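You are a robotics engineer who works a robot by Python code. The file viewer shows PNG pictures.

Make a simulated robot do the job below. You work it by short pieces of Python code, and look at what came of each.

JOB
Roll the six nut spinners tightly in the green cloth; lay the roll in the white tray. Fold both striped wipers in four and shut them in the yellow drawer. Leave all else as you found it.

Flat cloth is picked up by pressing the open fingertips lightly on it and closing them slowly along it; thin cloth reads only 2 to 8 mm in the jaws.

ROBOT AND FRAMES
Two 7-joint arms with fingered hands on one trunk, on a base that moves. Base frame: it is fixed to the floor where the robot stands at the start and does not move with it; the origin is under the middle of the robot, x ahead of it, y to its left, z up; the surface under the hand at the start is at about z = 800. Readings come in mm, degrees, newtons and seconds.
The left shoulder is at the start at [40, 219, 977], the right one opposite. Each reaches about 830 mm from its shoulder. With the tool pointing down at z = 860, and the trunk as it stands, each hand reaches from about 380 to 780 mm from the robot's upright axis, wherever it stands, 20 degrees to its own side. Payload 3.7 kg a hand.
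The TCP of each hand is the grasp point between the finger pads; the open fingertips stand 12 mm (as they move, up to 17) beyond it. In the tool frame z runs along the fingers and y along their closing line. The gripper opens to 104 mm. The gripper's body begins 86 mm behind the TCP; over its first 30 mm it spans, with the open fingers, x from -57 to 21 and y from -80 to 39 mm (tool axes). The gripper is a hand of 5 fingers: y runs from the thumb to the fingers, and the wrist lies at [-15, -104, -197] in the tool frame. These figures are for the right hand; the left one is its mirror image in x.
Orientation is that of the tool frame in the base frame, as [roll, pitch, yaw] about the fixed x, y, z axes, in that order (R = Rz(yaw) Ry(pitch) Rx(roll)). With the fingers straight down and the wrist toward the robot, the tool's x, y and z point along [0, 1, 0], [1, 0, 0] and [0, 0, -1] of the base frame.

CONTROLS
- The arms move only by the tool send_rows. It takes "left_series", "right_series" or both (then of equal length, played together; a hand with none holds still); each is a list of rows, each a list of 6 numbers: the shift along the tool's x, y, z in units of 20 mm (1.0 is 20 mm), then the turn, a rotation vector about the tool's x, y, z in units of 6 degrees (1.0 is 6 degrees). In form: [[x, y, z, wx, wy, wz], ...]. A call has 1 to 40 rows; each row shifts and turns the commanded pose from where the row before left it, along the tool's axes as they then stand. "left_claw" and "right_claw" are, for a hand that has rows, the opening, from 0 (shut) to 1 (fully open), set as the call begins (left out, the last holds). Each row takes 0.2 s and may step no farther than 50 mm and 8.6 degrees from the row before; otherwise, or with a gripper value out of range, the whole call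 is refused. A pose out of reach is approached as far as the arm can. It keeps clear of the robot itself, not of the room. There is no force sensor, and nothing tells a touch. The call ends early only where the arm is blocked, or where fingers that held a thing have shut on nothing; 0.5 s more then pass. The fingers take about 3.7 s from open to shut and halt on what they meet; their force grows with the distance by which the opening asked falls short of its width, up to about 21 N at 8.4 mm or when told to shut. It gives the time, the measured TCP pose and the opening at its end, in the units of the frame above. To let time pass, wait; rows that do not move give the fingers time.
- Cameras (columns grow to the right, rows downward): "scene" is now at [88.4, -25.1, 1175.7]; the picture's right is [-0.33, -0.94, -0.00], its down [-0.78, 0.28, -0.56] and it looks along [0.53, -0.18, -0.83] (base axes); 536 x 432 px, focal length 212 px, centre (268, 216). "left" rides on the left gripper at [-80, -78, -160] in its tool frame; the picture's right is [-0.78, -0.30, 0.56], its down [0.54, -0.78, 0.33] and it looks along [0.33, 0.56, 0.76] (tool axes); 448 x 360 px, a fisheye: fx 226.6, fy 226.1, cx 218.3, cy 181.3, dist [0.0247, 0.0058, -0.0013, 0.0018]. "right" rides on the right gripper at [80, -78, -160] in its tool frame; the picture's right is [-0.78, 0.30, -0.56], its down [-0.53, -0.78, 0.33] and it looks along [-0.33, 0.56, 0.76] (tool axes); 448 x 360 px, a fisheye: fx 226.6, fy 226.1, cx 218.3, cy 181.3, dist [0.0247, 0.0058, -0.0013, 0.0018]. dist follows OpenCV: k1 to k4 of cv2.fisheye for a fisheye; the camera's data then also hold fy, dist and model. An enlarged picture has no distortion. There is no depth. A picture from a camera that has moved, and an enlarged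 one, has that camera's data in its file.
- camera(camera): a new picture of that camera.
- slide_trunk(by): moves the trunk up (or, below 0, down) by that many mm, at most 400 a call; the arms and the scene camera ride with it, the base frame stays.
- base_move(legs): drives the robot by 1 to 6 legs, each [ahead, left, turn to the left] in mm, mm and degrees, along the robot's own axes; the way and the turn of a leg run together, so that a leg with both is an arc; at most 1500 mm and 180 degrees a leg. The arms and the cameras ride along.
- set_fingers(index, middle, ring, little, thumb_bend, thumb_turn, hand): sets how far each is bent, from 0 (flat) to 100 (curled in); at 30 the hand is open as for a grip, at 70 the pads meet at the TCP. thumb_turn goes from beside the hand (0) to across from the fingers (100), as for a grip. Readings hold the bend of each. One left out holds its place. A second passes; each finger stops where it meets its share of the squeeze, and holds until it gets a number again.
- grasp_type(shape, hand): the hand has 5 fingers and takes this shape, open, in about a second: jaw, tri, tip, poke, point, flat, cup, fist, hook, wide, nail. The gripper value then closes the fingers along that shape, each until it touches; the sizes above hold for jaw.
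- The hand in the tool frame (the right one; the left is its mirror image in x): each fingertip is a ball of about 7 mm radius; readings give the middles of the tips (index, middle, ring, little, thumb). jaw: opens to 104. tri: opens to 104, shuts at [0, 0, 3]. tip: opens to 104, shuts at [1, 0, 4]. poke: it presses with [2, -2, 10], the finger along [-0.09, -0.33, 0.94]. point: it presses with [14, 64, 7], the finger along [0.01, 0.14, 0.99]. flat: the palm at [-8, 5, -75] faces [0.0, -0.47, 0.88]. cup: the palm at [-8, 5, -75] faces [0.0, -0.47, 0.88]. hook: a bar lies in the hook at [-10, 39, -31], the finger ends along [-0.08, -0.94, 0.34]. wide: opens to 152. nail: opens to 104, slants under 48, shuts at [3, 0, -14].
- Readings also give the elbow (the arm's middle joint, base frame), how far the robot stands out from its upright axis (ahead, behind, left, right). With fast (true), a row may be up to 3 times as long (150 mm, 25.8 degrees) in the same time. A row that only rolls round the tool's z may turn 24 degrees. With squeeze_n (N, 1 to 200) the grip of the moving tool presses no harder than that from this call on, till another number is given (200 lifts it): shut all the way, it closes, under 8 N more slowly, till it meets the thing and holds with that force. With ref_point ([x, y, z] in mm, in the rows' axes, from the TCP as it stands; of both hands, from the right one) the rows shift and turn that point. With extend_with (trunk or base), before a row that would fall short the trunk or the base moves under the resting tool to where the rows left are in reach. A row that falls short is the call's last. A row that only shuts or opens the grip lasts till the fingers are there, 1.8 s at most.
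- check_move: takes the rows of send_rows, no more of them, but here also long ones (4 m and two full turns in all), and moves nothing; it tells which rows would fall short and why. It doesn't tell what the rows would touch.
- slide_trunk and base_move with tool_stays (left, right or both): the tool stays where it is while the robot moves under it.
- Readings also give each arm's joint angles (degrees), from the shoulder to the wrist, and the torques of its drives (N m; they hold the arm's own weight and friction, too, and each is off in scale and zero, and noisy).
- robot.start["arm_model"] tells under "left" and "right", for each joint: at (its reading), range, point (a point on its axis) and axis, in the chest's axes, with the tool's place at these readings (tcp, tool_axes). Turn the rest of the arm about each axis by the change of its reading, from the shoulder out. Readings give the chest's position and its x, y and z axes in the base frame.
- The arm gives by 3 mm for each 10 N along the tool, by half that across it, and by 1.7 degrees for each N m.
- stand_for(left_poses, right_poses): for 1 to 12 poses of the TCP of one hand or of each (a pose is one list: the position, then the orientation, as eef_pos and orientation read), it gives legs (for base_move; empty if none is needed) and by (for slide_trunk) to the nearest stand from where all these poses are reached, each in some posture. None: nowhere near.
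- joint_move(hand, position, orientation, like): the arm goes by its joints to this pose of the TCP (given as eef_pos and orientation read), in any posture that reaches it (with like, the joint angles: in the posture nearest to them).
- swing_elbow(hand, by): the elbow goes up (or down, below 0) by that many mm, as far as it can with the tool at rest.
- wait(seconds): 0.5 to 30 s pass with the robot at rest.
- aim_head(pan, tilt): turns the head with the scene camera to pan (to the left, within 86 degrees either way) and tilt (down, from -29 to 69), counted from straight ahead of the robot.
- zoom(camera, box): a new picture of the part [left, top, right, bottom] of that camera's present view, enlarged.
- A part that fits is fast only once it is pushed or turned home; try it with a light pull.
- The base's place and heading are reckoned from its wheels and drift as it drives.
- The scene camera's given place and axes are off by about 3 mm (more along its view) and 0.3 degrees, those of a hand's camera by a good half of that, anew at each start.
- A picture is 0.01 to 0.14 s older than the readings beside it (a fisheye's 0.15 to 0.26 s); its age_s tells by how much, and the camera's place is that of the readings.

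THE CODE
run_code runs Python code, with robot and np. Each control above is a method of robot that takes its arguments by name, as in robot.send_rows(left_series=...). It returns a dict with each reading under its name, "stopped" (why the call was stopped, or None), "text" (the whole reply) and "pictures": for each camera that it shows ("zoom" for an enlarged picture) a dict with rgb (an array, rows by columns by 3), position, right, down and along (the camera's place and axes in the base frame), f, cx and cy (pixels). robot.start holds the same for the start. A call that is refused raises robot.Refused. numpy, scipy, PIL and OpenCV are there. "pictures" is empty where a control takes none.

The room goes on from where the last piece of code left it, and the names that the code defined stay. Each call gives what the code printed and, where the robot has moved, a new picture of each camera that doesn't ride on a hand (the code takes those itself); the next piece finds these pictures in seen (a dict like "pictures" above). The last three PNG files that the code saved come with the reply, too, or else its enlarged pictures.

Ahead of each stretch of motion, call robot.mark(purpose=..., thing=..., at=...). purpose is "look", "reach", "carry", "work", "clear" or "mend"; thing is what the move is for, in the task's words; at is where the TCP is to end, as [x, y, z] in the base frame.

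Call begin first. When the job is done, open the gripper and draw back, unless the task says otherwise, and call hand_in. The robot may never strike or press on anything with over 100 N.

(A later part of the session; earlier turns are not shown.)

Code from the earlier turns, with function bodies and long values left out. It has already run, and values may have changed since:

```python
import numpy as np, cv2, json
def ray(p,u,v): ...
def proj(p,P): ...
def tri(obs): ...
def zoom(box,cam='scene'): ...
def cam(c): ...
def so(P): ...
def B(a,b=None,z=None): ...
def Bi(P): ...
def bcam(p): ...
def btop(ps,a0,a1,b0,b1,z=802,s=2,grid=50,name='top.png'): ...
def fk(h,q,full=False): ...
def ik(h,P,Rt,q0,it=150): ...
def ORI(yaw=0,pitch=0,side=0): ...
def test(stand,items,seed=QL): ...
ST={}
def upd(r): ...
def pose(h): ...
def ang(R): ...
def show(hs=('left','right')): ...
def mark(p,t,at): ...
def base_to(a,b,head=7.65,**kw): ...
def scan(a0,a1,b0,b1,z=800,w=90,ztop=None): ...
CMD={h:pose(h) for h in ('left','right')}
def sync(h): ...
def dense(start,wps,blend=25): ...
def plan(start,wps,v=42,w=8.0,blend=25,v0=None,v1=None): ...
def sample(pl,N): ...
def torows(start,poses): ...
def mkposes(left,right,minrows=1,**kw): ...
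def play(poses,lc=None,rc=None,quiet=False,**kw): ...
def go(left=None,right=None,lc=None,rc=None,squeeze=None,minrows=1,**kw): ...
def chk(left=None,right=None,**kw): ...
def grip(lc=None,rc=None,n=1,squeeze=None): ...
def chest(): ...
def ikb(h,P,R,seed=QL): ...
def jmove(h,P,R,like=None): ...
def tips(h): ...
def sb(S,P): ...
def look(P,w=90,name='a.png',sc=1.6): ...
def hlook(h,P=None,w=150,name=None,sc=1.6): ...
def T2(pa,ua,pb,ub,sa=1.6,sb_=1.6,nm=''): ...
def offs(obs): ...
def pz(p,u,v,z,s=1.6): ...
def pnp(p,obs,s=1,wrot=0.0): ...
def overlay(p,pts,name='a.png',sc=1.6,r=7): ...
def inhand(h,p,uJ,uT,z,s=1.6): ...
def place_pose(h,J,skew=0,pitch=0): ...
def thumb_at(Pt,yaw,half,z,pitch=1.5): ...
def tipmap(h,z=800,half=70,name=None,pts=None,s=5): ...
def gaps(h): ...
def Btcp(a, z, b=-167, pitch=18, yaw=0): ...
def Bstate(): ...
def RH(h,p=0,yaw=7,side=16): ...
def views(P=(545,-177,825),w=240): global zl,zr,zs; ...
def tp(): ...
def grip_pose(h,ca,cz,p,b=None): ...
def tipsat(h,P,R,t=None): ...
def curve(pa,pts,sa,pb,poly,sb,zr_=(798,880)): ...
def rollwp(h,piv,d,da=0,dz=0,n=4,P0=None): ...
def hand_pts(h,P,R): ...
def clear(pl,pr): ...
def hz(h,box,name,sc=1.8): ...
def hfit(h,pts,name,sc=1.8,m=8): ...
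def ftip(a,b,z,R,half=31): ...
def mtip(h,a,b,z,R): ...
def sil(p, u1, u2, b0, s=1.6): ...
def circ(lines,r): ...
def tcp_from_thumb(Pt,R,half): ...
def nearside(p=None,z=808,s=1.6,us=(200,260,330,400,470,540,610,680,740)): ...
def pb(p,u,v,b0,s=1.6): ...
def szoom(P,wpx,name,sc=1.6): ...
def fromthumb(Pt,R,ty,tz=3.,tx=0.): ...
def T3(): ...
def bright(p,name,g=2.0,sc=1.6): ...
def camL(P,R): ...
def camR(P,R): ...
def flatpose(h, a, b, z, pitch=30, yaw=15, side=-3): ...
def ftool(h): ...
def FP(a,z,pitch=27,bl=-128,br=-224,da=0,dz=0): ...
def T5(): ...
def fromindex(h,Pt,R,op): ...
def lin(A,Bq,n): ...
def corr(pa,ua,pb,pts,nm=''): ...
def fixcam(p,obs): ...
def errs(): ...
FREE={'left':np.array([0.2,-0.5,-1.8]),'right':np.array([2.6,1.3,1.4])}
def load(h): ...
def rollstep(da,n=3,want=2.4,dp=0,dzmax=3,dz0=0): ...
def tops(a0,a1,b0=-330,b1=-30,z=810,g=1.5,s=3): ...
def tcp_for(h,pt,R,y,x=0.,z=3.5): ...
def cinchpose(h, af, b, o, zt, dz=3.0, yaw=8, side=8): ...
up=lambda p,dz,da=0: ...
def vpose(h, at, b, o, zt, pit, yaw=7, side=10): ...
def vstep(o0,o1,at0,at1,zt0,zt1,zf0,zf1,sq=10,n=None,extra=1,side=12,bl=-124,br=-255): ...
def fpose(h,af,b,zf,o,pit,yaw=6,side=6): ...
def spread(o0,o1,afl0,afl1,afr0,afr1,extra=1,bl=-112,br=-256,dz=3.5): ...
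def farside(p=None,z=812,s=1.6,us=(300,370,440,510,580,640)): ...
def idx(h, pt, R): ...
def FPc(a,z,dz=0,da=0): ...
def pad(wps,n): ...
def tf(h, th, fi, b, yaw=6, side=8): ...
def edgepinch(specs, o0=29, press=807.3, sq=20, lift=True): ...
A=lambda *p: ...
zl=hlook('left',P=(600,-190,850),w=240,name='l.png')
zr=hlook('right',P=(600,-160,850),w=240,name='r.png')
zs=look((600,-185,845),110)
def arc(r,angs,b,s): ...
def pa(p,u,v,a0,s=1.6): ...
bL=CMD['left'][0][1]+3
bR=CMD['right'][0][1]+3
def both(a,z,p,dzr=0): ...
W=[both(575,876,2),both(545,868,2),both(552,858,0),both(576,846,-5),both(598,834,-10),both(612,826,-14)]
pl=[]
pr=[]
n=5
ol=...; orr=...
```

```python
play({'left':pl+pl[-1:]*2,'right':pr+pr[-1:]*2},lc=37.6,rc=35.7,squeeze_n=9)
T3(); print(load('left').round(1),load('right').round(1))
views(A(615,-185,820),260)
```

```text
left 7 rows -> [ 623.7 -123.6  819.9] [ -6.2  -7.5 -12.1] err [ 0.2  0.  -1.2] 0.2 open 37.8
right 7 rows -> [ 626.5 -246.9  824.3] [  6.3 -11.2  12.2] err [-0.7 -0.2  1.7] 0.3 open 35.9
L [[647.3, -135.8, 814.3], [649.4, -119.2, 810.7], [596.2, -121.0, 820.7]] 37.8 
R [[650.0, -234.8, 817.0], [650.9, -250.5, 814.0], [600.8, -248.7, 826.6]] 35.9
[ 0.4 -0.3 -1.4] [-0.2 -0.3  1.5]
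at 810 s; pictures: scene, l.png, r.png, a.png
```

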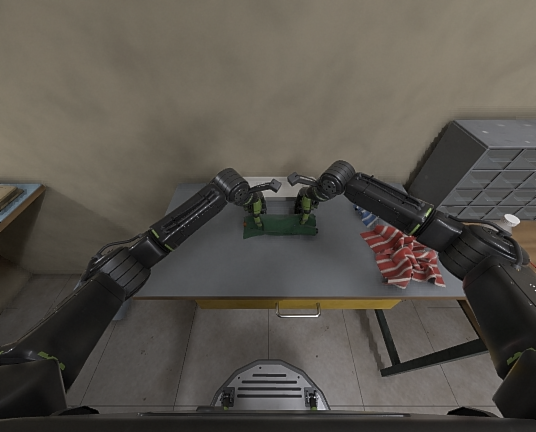

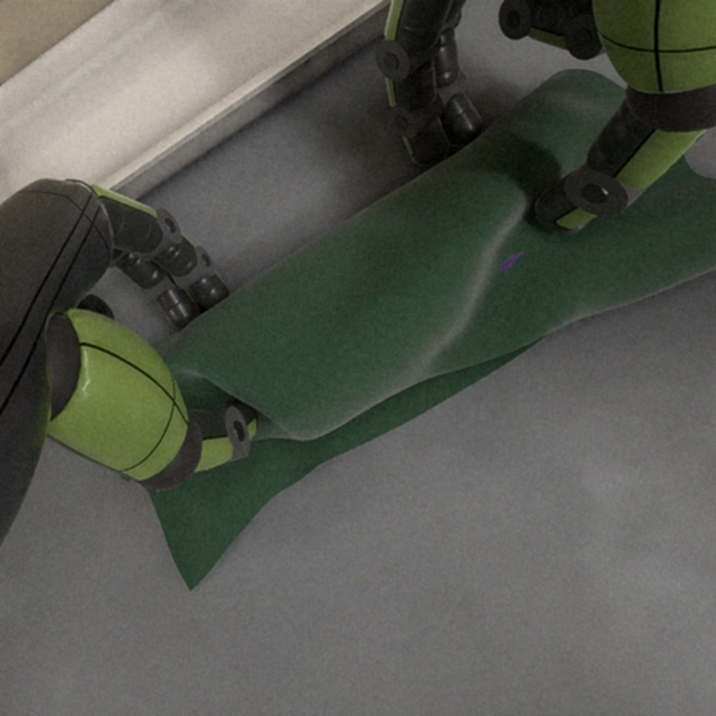

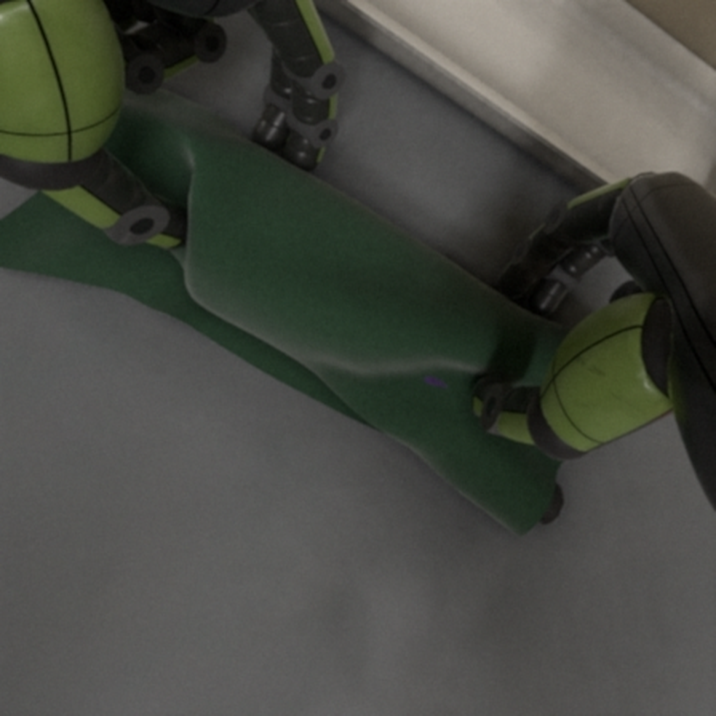

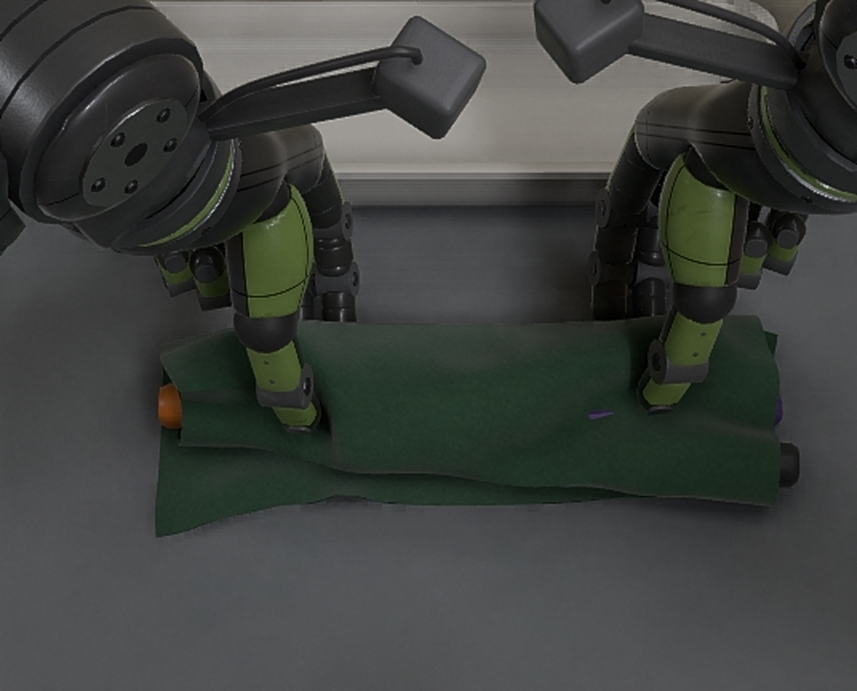

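```python
tops(520,700,-340,-30,z=806)
```

```text
at 810 s; pictures: t1.png, t2.png, t3.png
```

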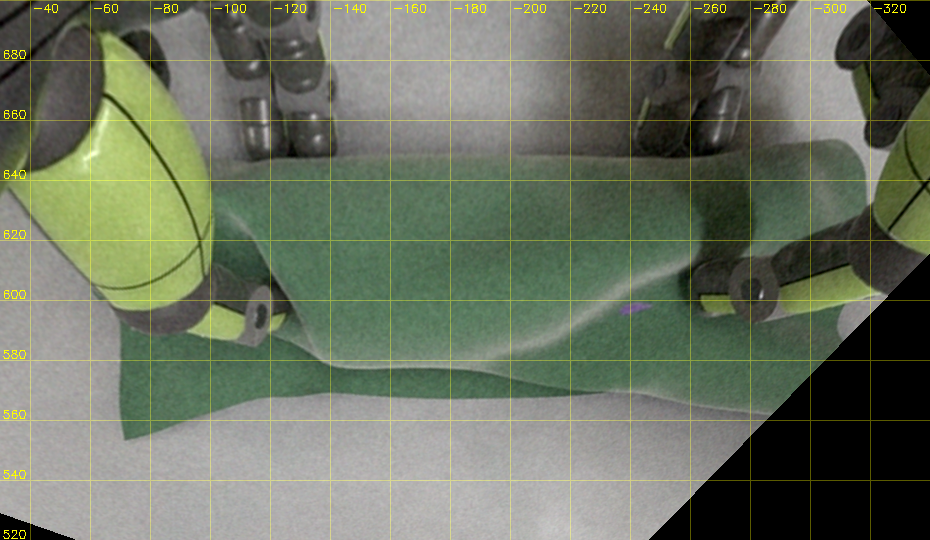

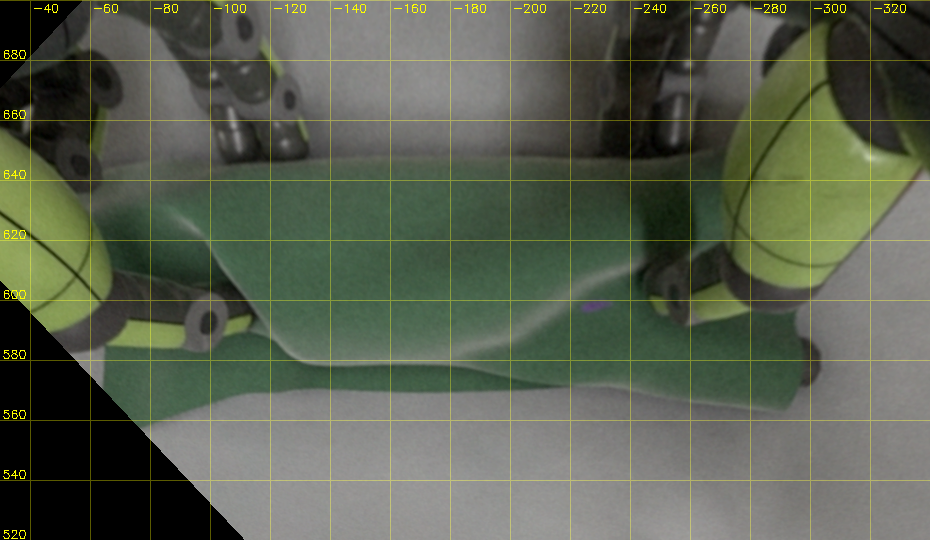

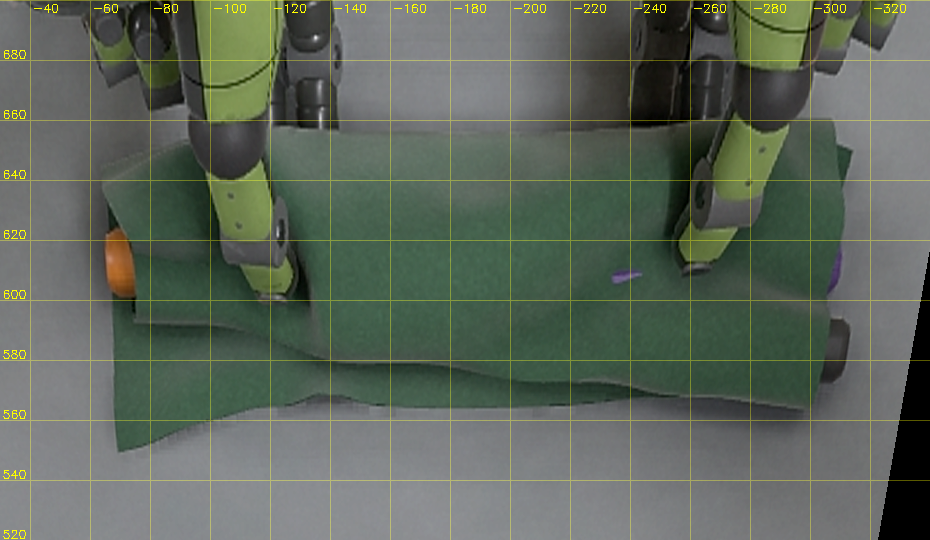

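```python
mark('reach','green cloth roll',(601,-258,816))
pr=[]
n=10
for k in range(1,n+1):
    t=k/n
    zt=827+8*min(1,t*3.5) if t<0.8 else 835-(t-0.8)/0.2*8
    p,o=tf('right',(601-52*t,zt),(651+3*min(1,3*t),815+3*min(1,3*t)),-246-12*t,6,12); pr.append(p)
for zt,zf in ((820,816),(813,814)):
    p,o=tf('right',(549,zt),(654,zf),-258,6,12); pr.append(p)
print(o,[round(clear(CMD['left'],b),1) for b in pr])
play({'right':pr+pr[-1:]},rc=o,squeeze_n=9)
T3(); print(load('right').round(1))
views(A(605,-200,815),280)
```

```text
89.50476179678711 [np.float64(-4.9), np.float64(-3.8), np.float64(-3.0), np.float64(-3.3), np.float64(-2.7), np.float64(-1.6), np.float64(-0.1), np.float64(1.7), np.float64(6.0), np.float64(12.0), np.float64(17.5), np.float64(24.2)]
right 13 rows -> [ 601.1 -259.4  817.9] [ 5.9  1.  11.9] err [-0.9 -0.6  1.3] 0.2 open 89.3
L [[647.2, -135.9, 814.2], [649.3, -119.3, 810.6], [596.1, -121.0, 820.6]] 39.4 
R [[651.9, -244.1, 816.6], [653.6, -261.3, 813.2], [549.4, -264.9, 813.6]] 89.3
[-0.4 -0.7  1.1]
at 813 s; pictures: scene, l.png, r.png, a.png
```

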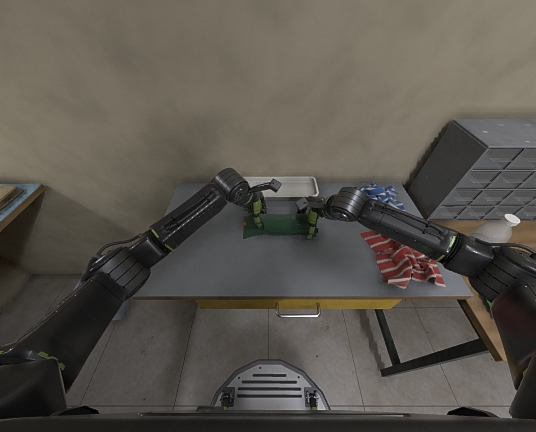

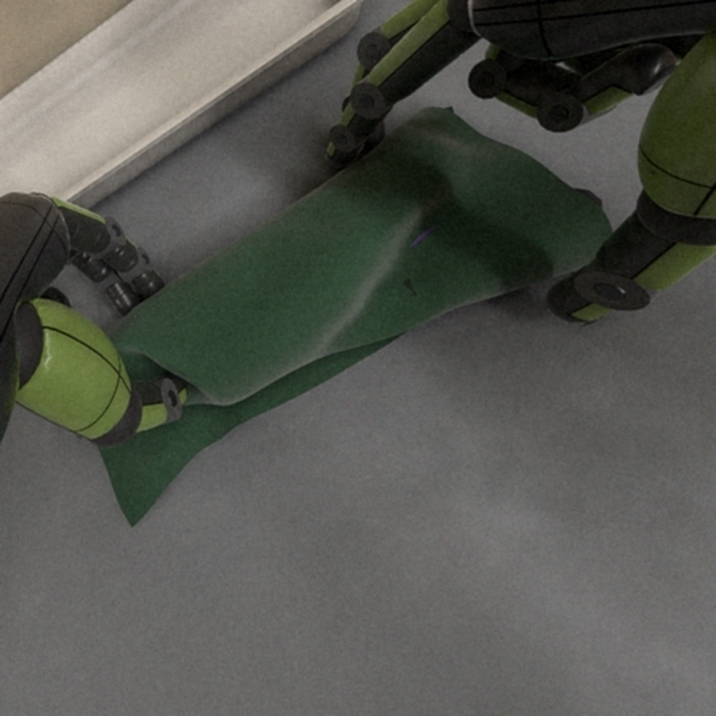

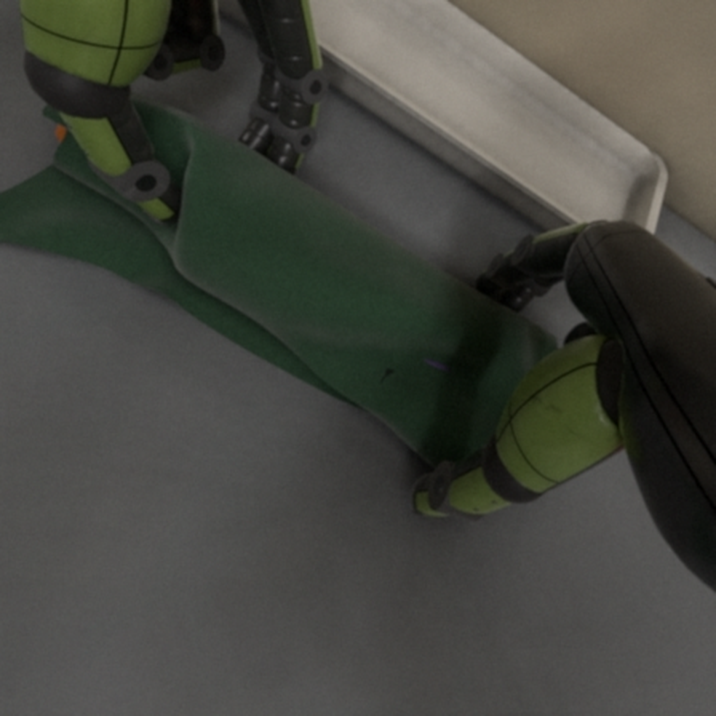

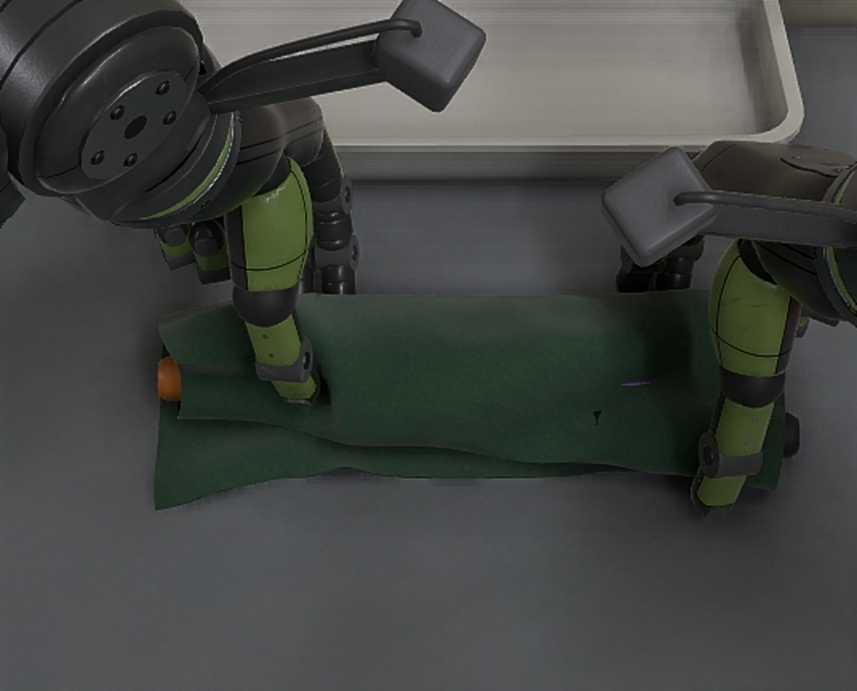

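```python
mark('work','green cloth roll',(626,-258,816))
pr=[]; n=9
for k in range(1,n+1):
    t=k/n
    p,o=tf('right',(549+47*t,812.5),(654-1*t,813),-258,6,12); pr.append(p)
print(o,[round(clear(CMD['left'],b),1) for b in pr])
play({'right':pr+pr[-1:]*2},rc=o,squeeze_n=9)
T3(); print(load('right').round(1))
views(A(610,-200,815),280)
```

```text
41.502192940272046 [np.float64(22.3), np.float64(20.9), np.float64(19.6), np.float64(18.4), np.float64(17.3), np.float64(16.2), np.float64(15.2), np.float64(14.3), np.float64(13.5)]
right 11 rows -> [ 623.9 -259.3  817.9] [ 6.1  1.2 11.8] err [-1.  -0.5  2. ] 0.4 open 35.9
L [[647.2, -135.8, 814.2], [649.3, -119.2, 810.6], [596.1, -120.9, 820.6]] 39.4 
R [[649.2, -246.5, 815.8], [648.1, -265.2, 812.7], [595.3, -261.5, 815.0]] 35.9
[-0.5 -0.6  1.8]
at 816 s; pictures: scene, l.png, r.png, a.png
```

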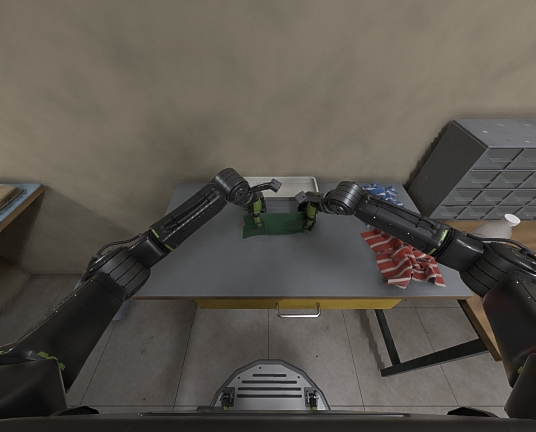

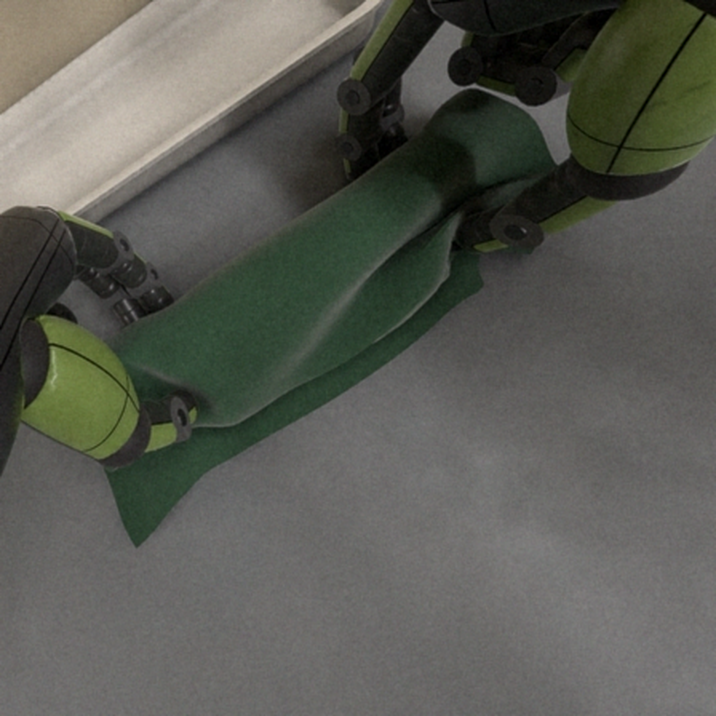

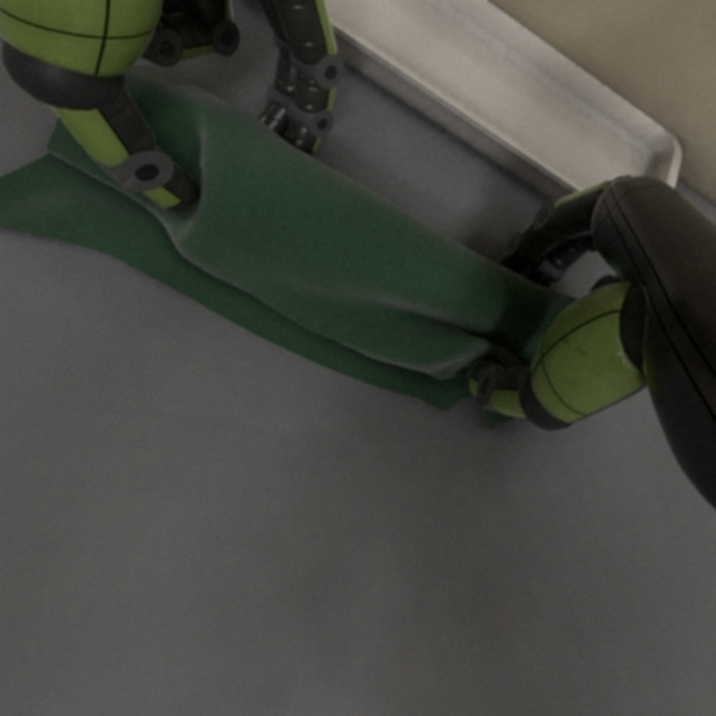

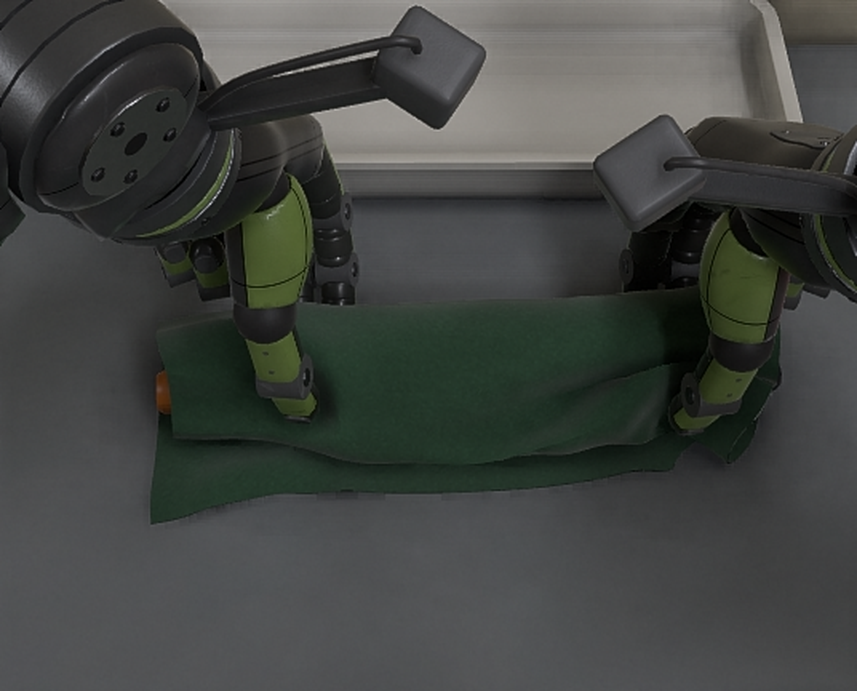

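```python
zl=hlook('left',P=(600,-230,812),w=150); zr=hlook('right',P=(600,-200,812),w=240); zs=look((610,-235,812),60)
tops(530,690,-340,-40,z=803,s=3)
```

```text
at 816 s; pictures: t1.png, t2.png, t3.png
```

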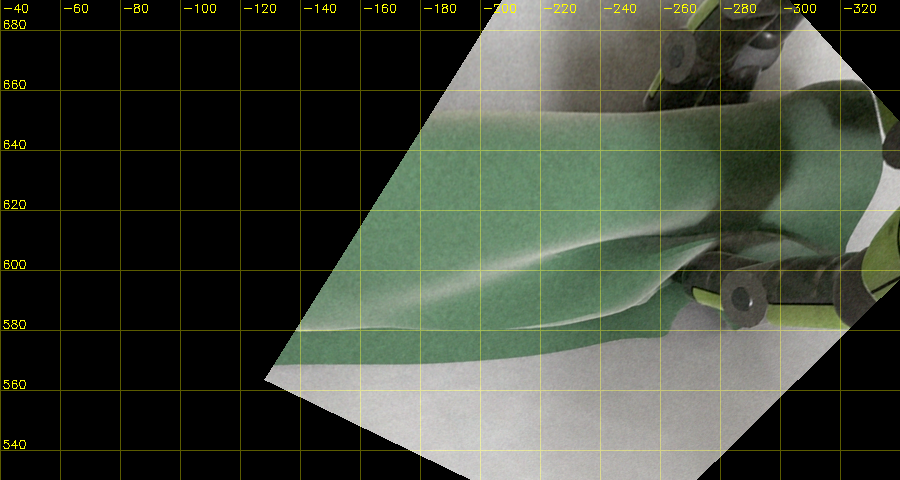

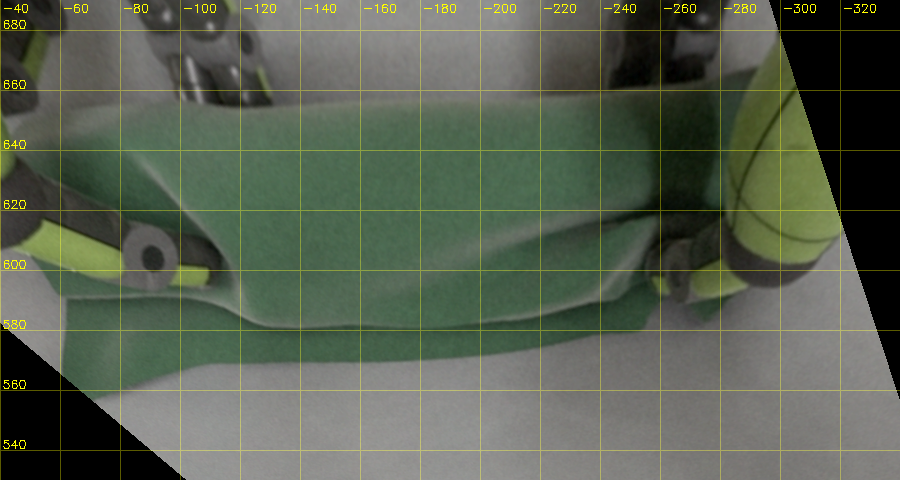

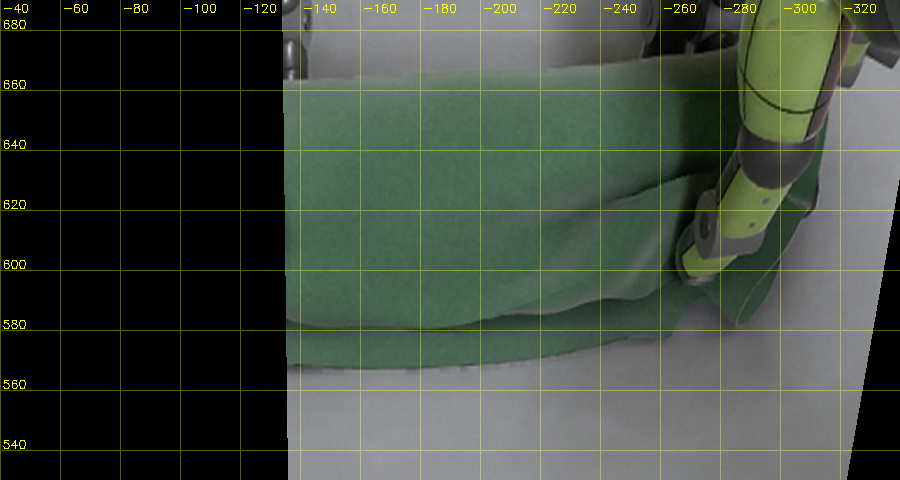

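```python
bright(zl,'l.png',1.8); bright(zr,'r.png',2.0); bright(zs,'a.png',2.0)
```

```text
at 816 s; pictures: l.png, r.png, a.png
```

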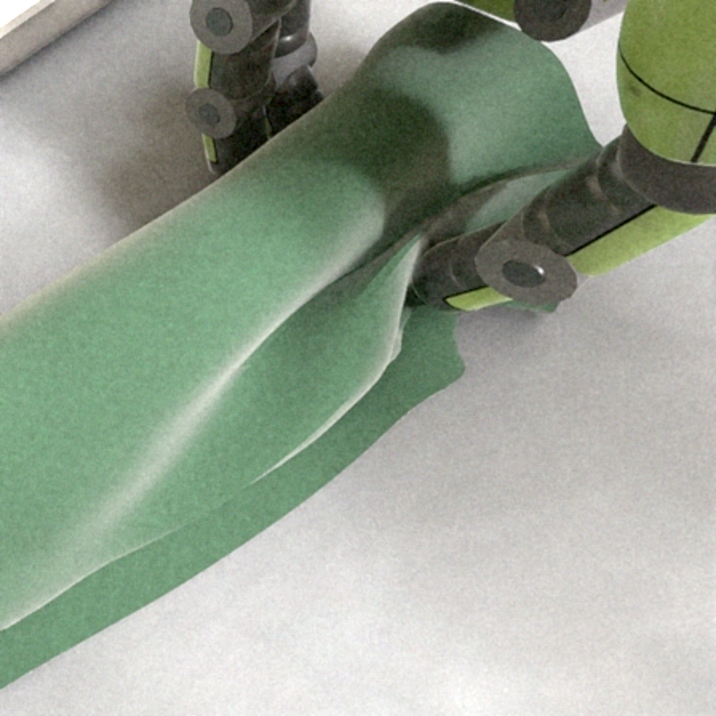

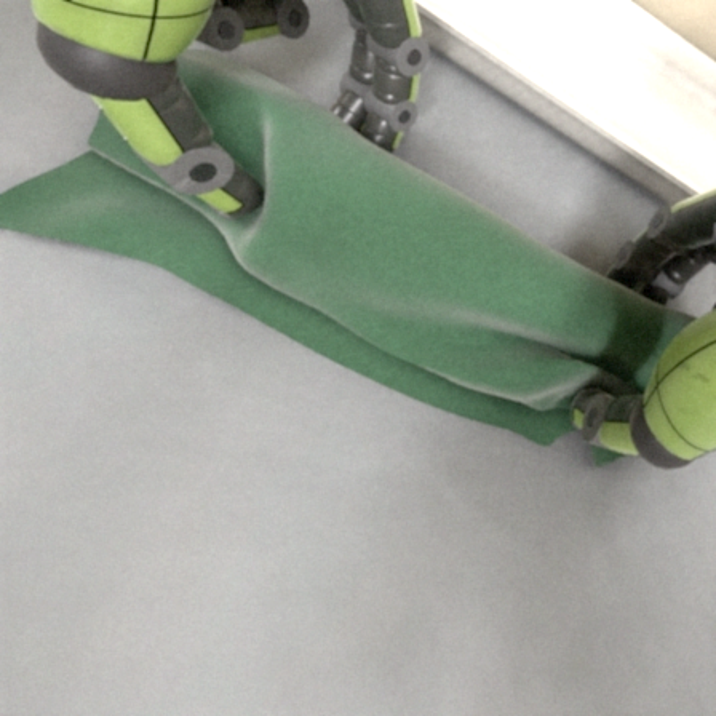

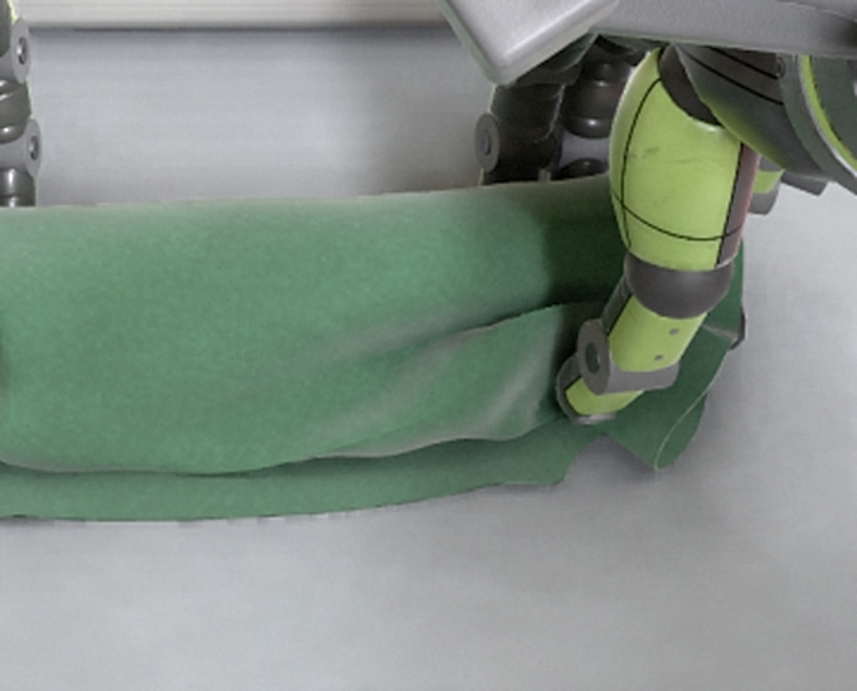

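```python
for yaw in (-85,-80):
  for bi in (-225,-235,-245):
    R=ORI(yaw,0,10); P=A(578,bi,808)-R@np.array([0,38,4])
    print(yaw,bi,P.round(0),round(clear((P,R),CMD['right']),1))
```

```text
-85 -225 [ 574. -187.  812.] 9.3
-85 -235 [ 574. -197.  812.] -0.2
-85 -245 [ 574. -207.  812.] -8.8
-80 -225 [ 571. -188.  812.] 8.3
-80 -235 [ 571. -198.  812.] -1.3
-80 -245 [ 571. -208.  812.] -10.0
at 816 s; pictures: none, as the robot has not moved
```

```python
mark('reach','green cloth tail',(574,-160,858))
w=[(A(620,-122,838),ORI(-8,-5,-10)),(A(606,-124,862),ORI(-25,0,-4)),(A(574,-150,858),ORI(-84,0,5))]
ps=mkposes(w,None,1); print(min(clear(p,CMD['right']) for p in ps['left']))
r=chk(left=w)
```

```text
4.628912184389609
11 rows: every row is in reach
left fingertips at the last pose, as now bent (base frame): [[587.0, -99.0, 852.0], [603.0, -95.0, 854.0], [607.0, -60.0, 914.0], [618.0, -57.0, 922.0], [583.0, -46.0, 854.0]]
at 816 s; pictures: scene
```

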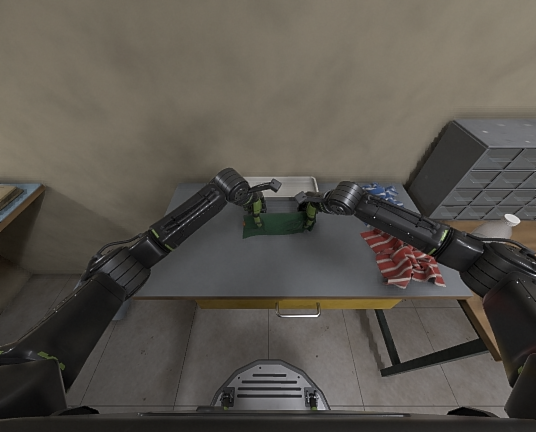

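```python
go(left=w,lc=60,minrows=12)
upd(robot.grasp_type(shape='tip',hand='left'))
print(np.round(ST['left_fingertips'],1)); show()
zr=hlook('right',P=(595,-190,812),w=260); zs=look((600,-180,812),100); zl=hlook('left',P=(590,-215,812),w=240)
```

```text
left 12 rows -> [ 573.4 -150.   857.3] [-84.2   0.    4.8] err [-0.6  0.  -0.7] 0.3 open 58.1
[[  0.   58.5   2. ]
 [  9.1  -3.7 -41.5]
 [ 25.3  -7.6 -54.8]
 [ 37.1  -7.8 -62.3]
 [  0.6 -59.2   1.8]]
left [ 573.7 -149.8  857.3] [-84.2   0.    4.7] open 90.9 tip q [ 60.  21. -60.  82.  76. -69. -36.] elb [ 363.  167. 1005.]
right [ 623.8 -259.6  817.2] [ 6.   1.2 11.8] open 36.7 tri q [ 59.  37. -71.  93.  42. -57.  57.] elb [ 323. -544. 1015.]
t 819.6 base [  57.4 -149.5] 7.5 chest z 1145.8
at 821 s; pictures: scene, r.png, a.png, l.png
```

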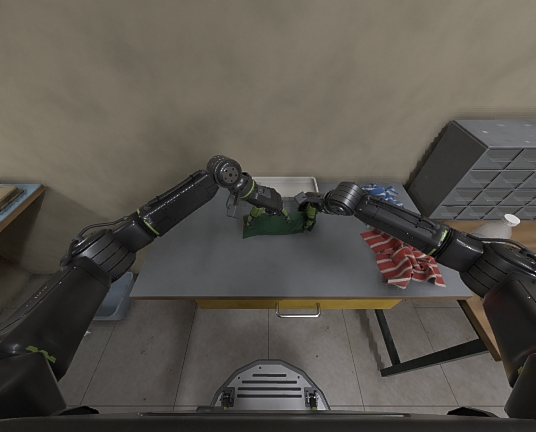

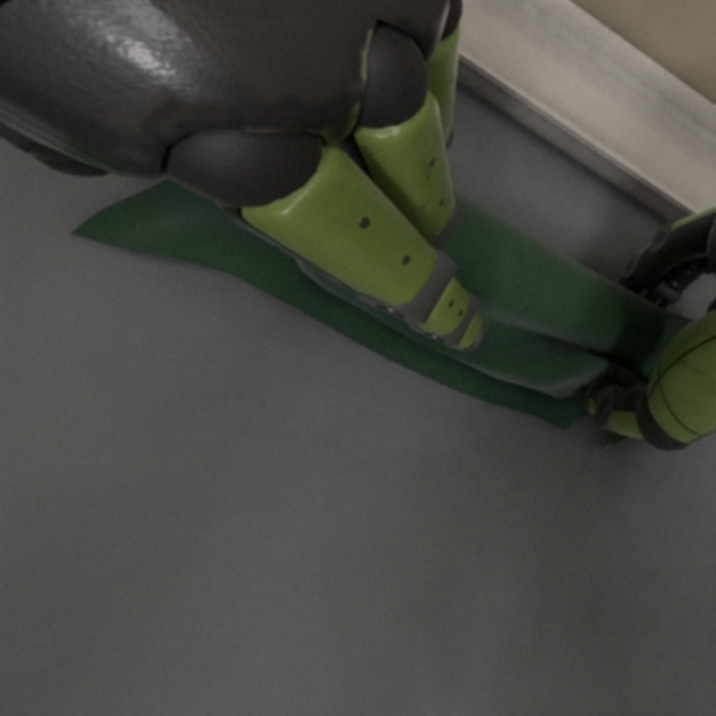

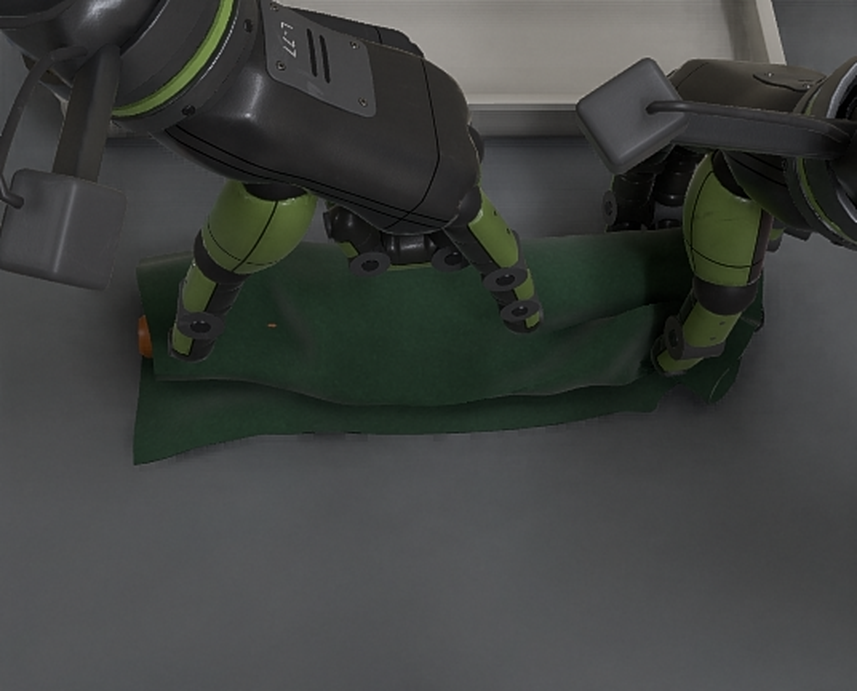

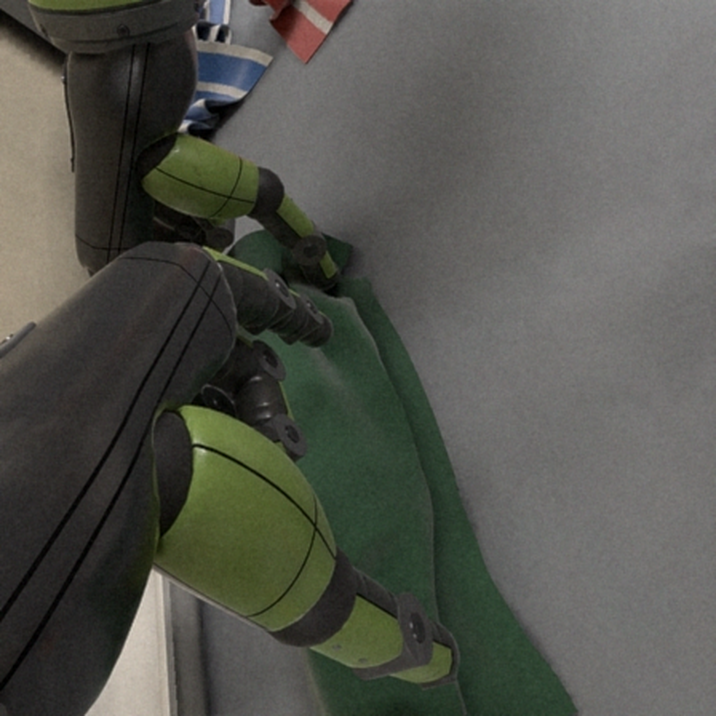

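```python
def pinpose(ia,ib,ta,z,side=12):
    f=np.array(ST['left_fingertips']); i=f[0]; t=f[4]; d=np.linalg.norm(i-t)
    yaw=-np.degrees(np.arccos((ia-ta)/d)); R=ORI(yaw,0,side)
    return np.array([ia,ib,z])-R@i-FREE['left'],R
w=[pinpose(570,-232,563.5,830),pinpose(571,-236,564.5,815),pinpose(581.5,-236,575,813),pinpose(581.5,-236,575,810)]
print([round(clear(p,CMD['right']),1) for p in w], ang(w[-1][1]))
r=chk(left=w)
```

```text
[np.float64(7.3), np.float64(19.1), np.float64(18.0), np.float64(18.3)] [-86.8  -0.   12. ]
2 rows: every row is in reach
left fingertips at the last pose, as now bent (base frame): [[608.0, -156.0, 809.0], [595.0, -96.0, 859.0], [608.0, -90.0, 870.0], [618.0, -87.0, 880.0], [586.0, -41.0, 810.0]]
at 823 s; pictures: scene
```

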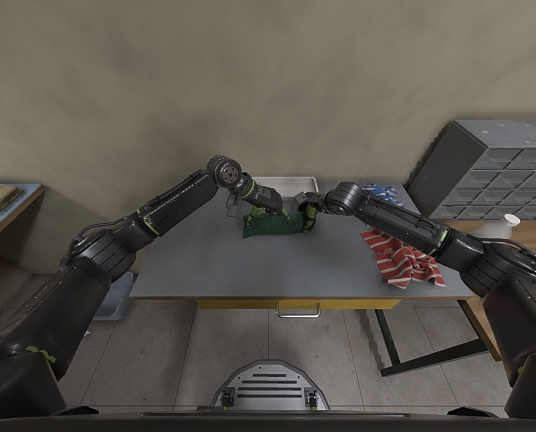

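```python
mark('reach','green cloth tail',w[-1][0])
ps=lin(CMD['left'],w[0],3)+lin(w[0],w[1],2)+lin(w[1],w[2],2)+lin(w[2],w[3],1)+[w[3]]
play({'left':ps})
print(tips('left')[[0,4]].round(1),load('left').round(1),ST['left_opening'])
zr=hlook('right',P=(595,-190,812),w=260); zs=look((600,-180,812),100); zl=hlook('left',P=(590,-215,812),w=240)
```

```text
left 9 rows -> [ 577.8 -177.8  810.9] [-86.9   0.1  11.9] err [-0.3  0.1 -0.9] 0.1 open 90.5
[[ 581.4 -236.2  809. ]
 [ 575.1 -118.7  810.1]] [-0.1 -0.2 -1.1] 90.5
at 826 s; pictures: scene, r.png, a.png, l.png
```

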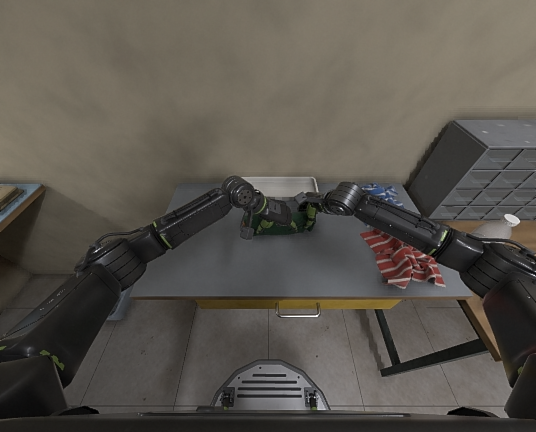

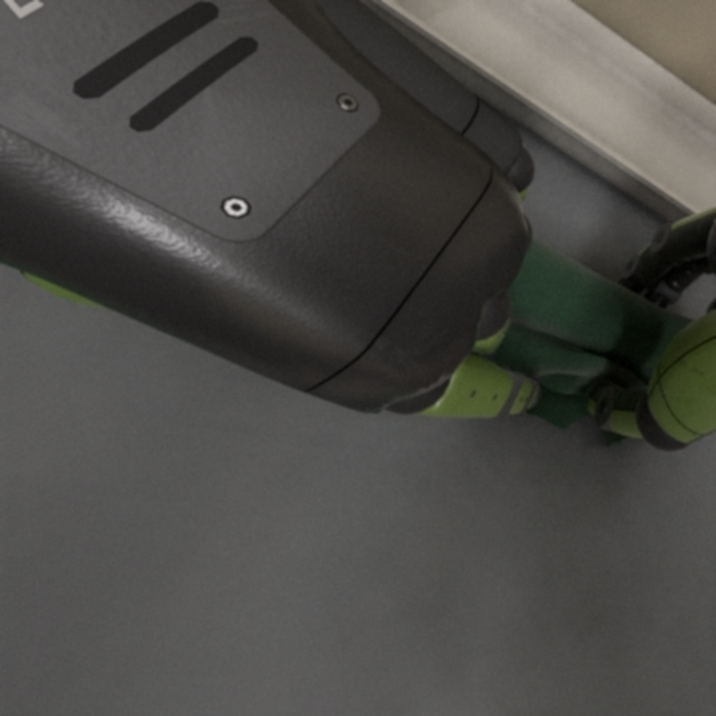

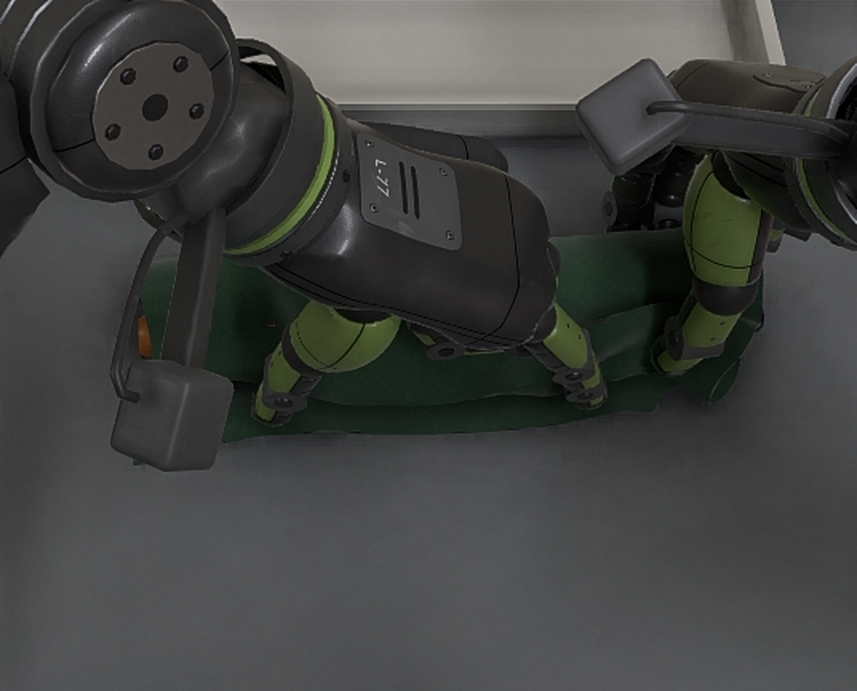

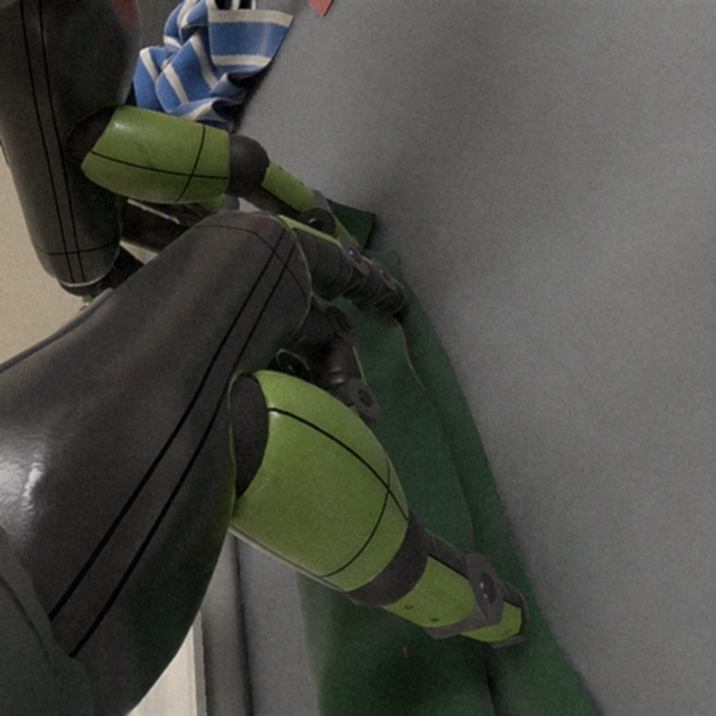

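```python
mark('work','green cloth tail',up(CMD['left'],-5)[0])
p=up(CMD['left'],-5)
play({'left':lin(CMD['left'],p,2)+[p]})
print(tips('left')[[0,4]].round(1),load('left').round(1),ST['left_opening'],np.round(ST['left_fingertips'],1)[[0,4]])
```

```text
left 3 rows -> [ 577.6 -177.8  808.1] [-86.9   0.1  12. ] err [-0.5  0.1  1.3] 0.1 open 90.5
[[ 581.4 -236.9  806.6]
 [ 574.9 -118.6  807.3]] [-0.3 -0.2  1.1] 90.5 [[  0.2  59.2   1.7]
 [  0.4 -59.2   0.8]]
at 827 s; pictures: scene
```

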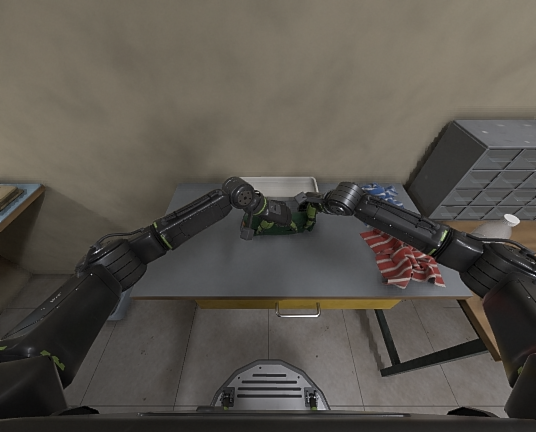

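```python
mark('work','green cloth roll',(652,-258,818))
pL=up(CMD['left'],-1.5)
pr=[]
for at,zt,af in ((597,813,656),(600,814,664),(605,815,673),(611,816,681),(617,817,687)):
    p,o=tf('right',(at,zt),(af,817),-258,6,12); pr.append(p)
print(o,[round(clear(pL,b),1) for b in pr])
play({'left':[pL]*7,'right':pr+pr[-1:]*2},rc=o)
T3(); print(load('left').round(1),load('right').round(1))
zr=hlook('right',P=(615,-235,812),w=200); zs=look((615,-215,812),80); zl=hlook('left',P=(610,-245,812),w=160)
bright(zl,'l.png',1.6); bright(zr,'r.png',1.9); bright(zs,'a.png',1.9)
```

```text
54.5 [np.float64(19.6), np.float64(20.1), np.float64(19.9), np.float64(21.0), np.float64(23.0)]
left 7 rows -> [ 578.1 -179.6  809.4] [-86.9   0.7  12.1] err [ 0.1 -1.6  4.1] 0.7 open 86.2
right 7 rows -> [ 651.2 -259.8  821.7] [ 6.1  0.8 11.9] err [-1.3 -1.   1.6] 0.1 open 55.0
L [[581.9, -231.9, 806.0], [577.3, -176.3, 857.3], [574.1, -123.2, 807.7]] 86.2 
R [[684.2, -246.5, 820.1], [687.6, -264.6, 816.2], [616.5, -262.7, 818.1]] 55.0
[ 0.3 -1.9  3.9] [-0.8 -1.1  1.4]
at 829 s; pictures: scene, l.png, r.png, a.png
```

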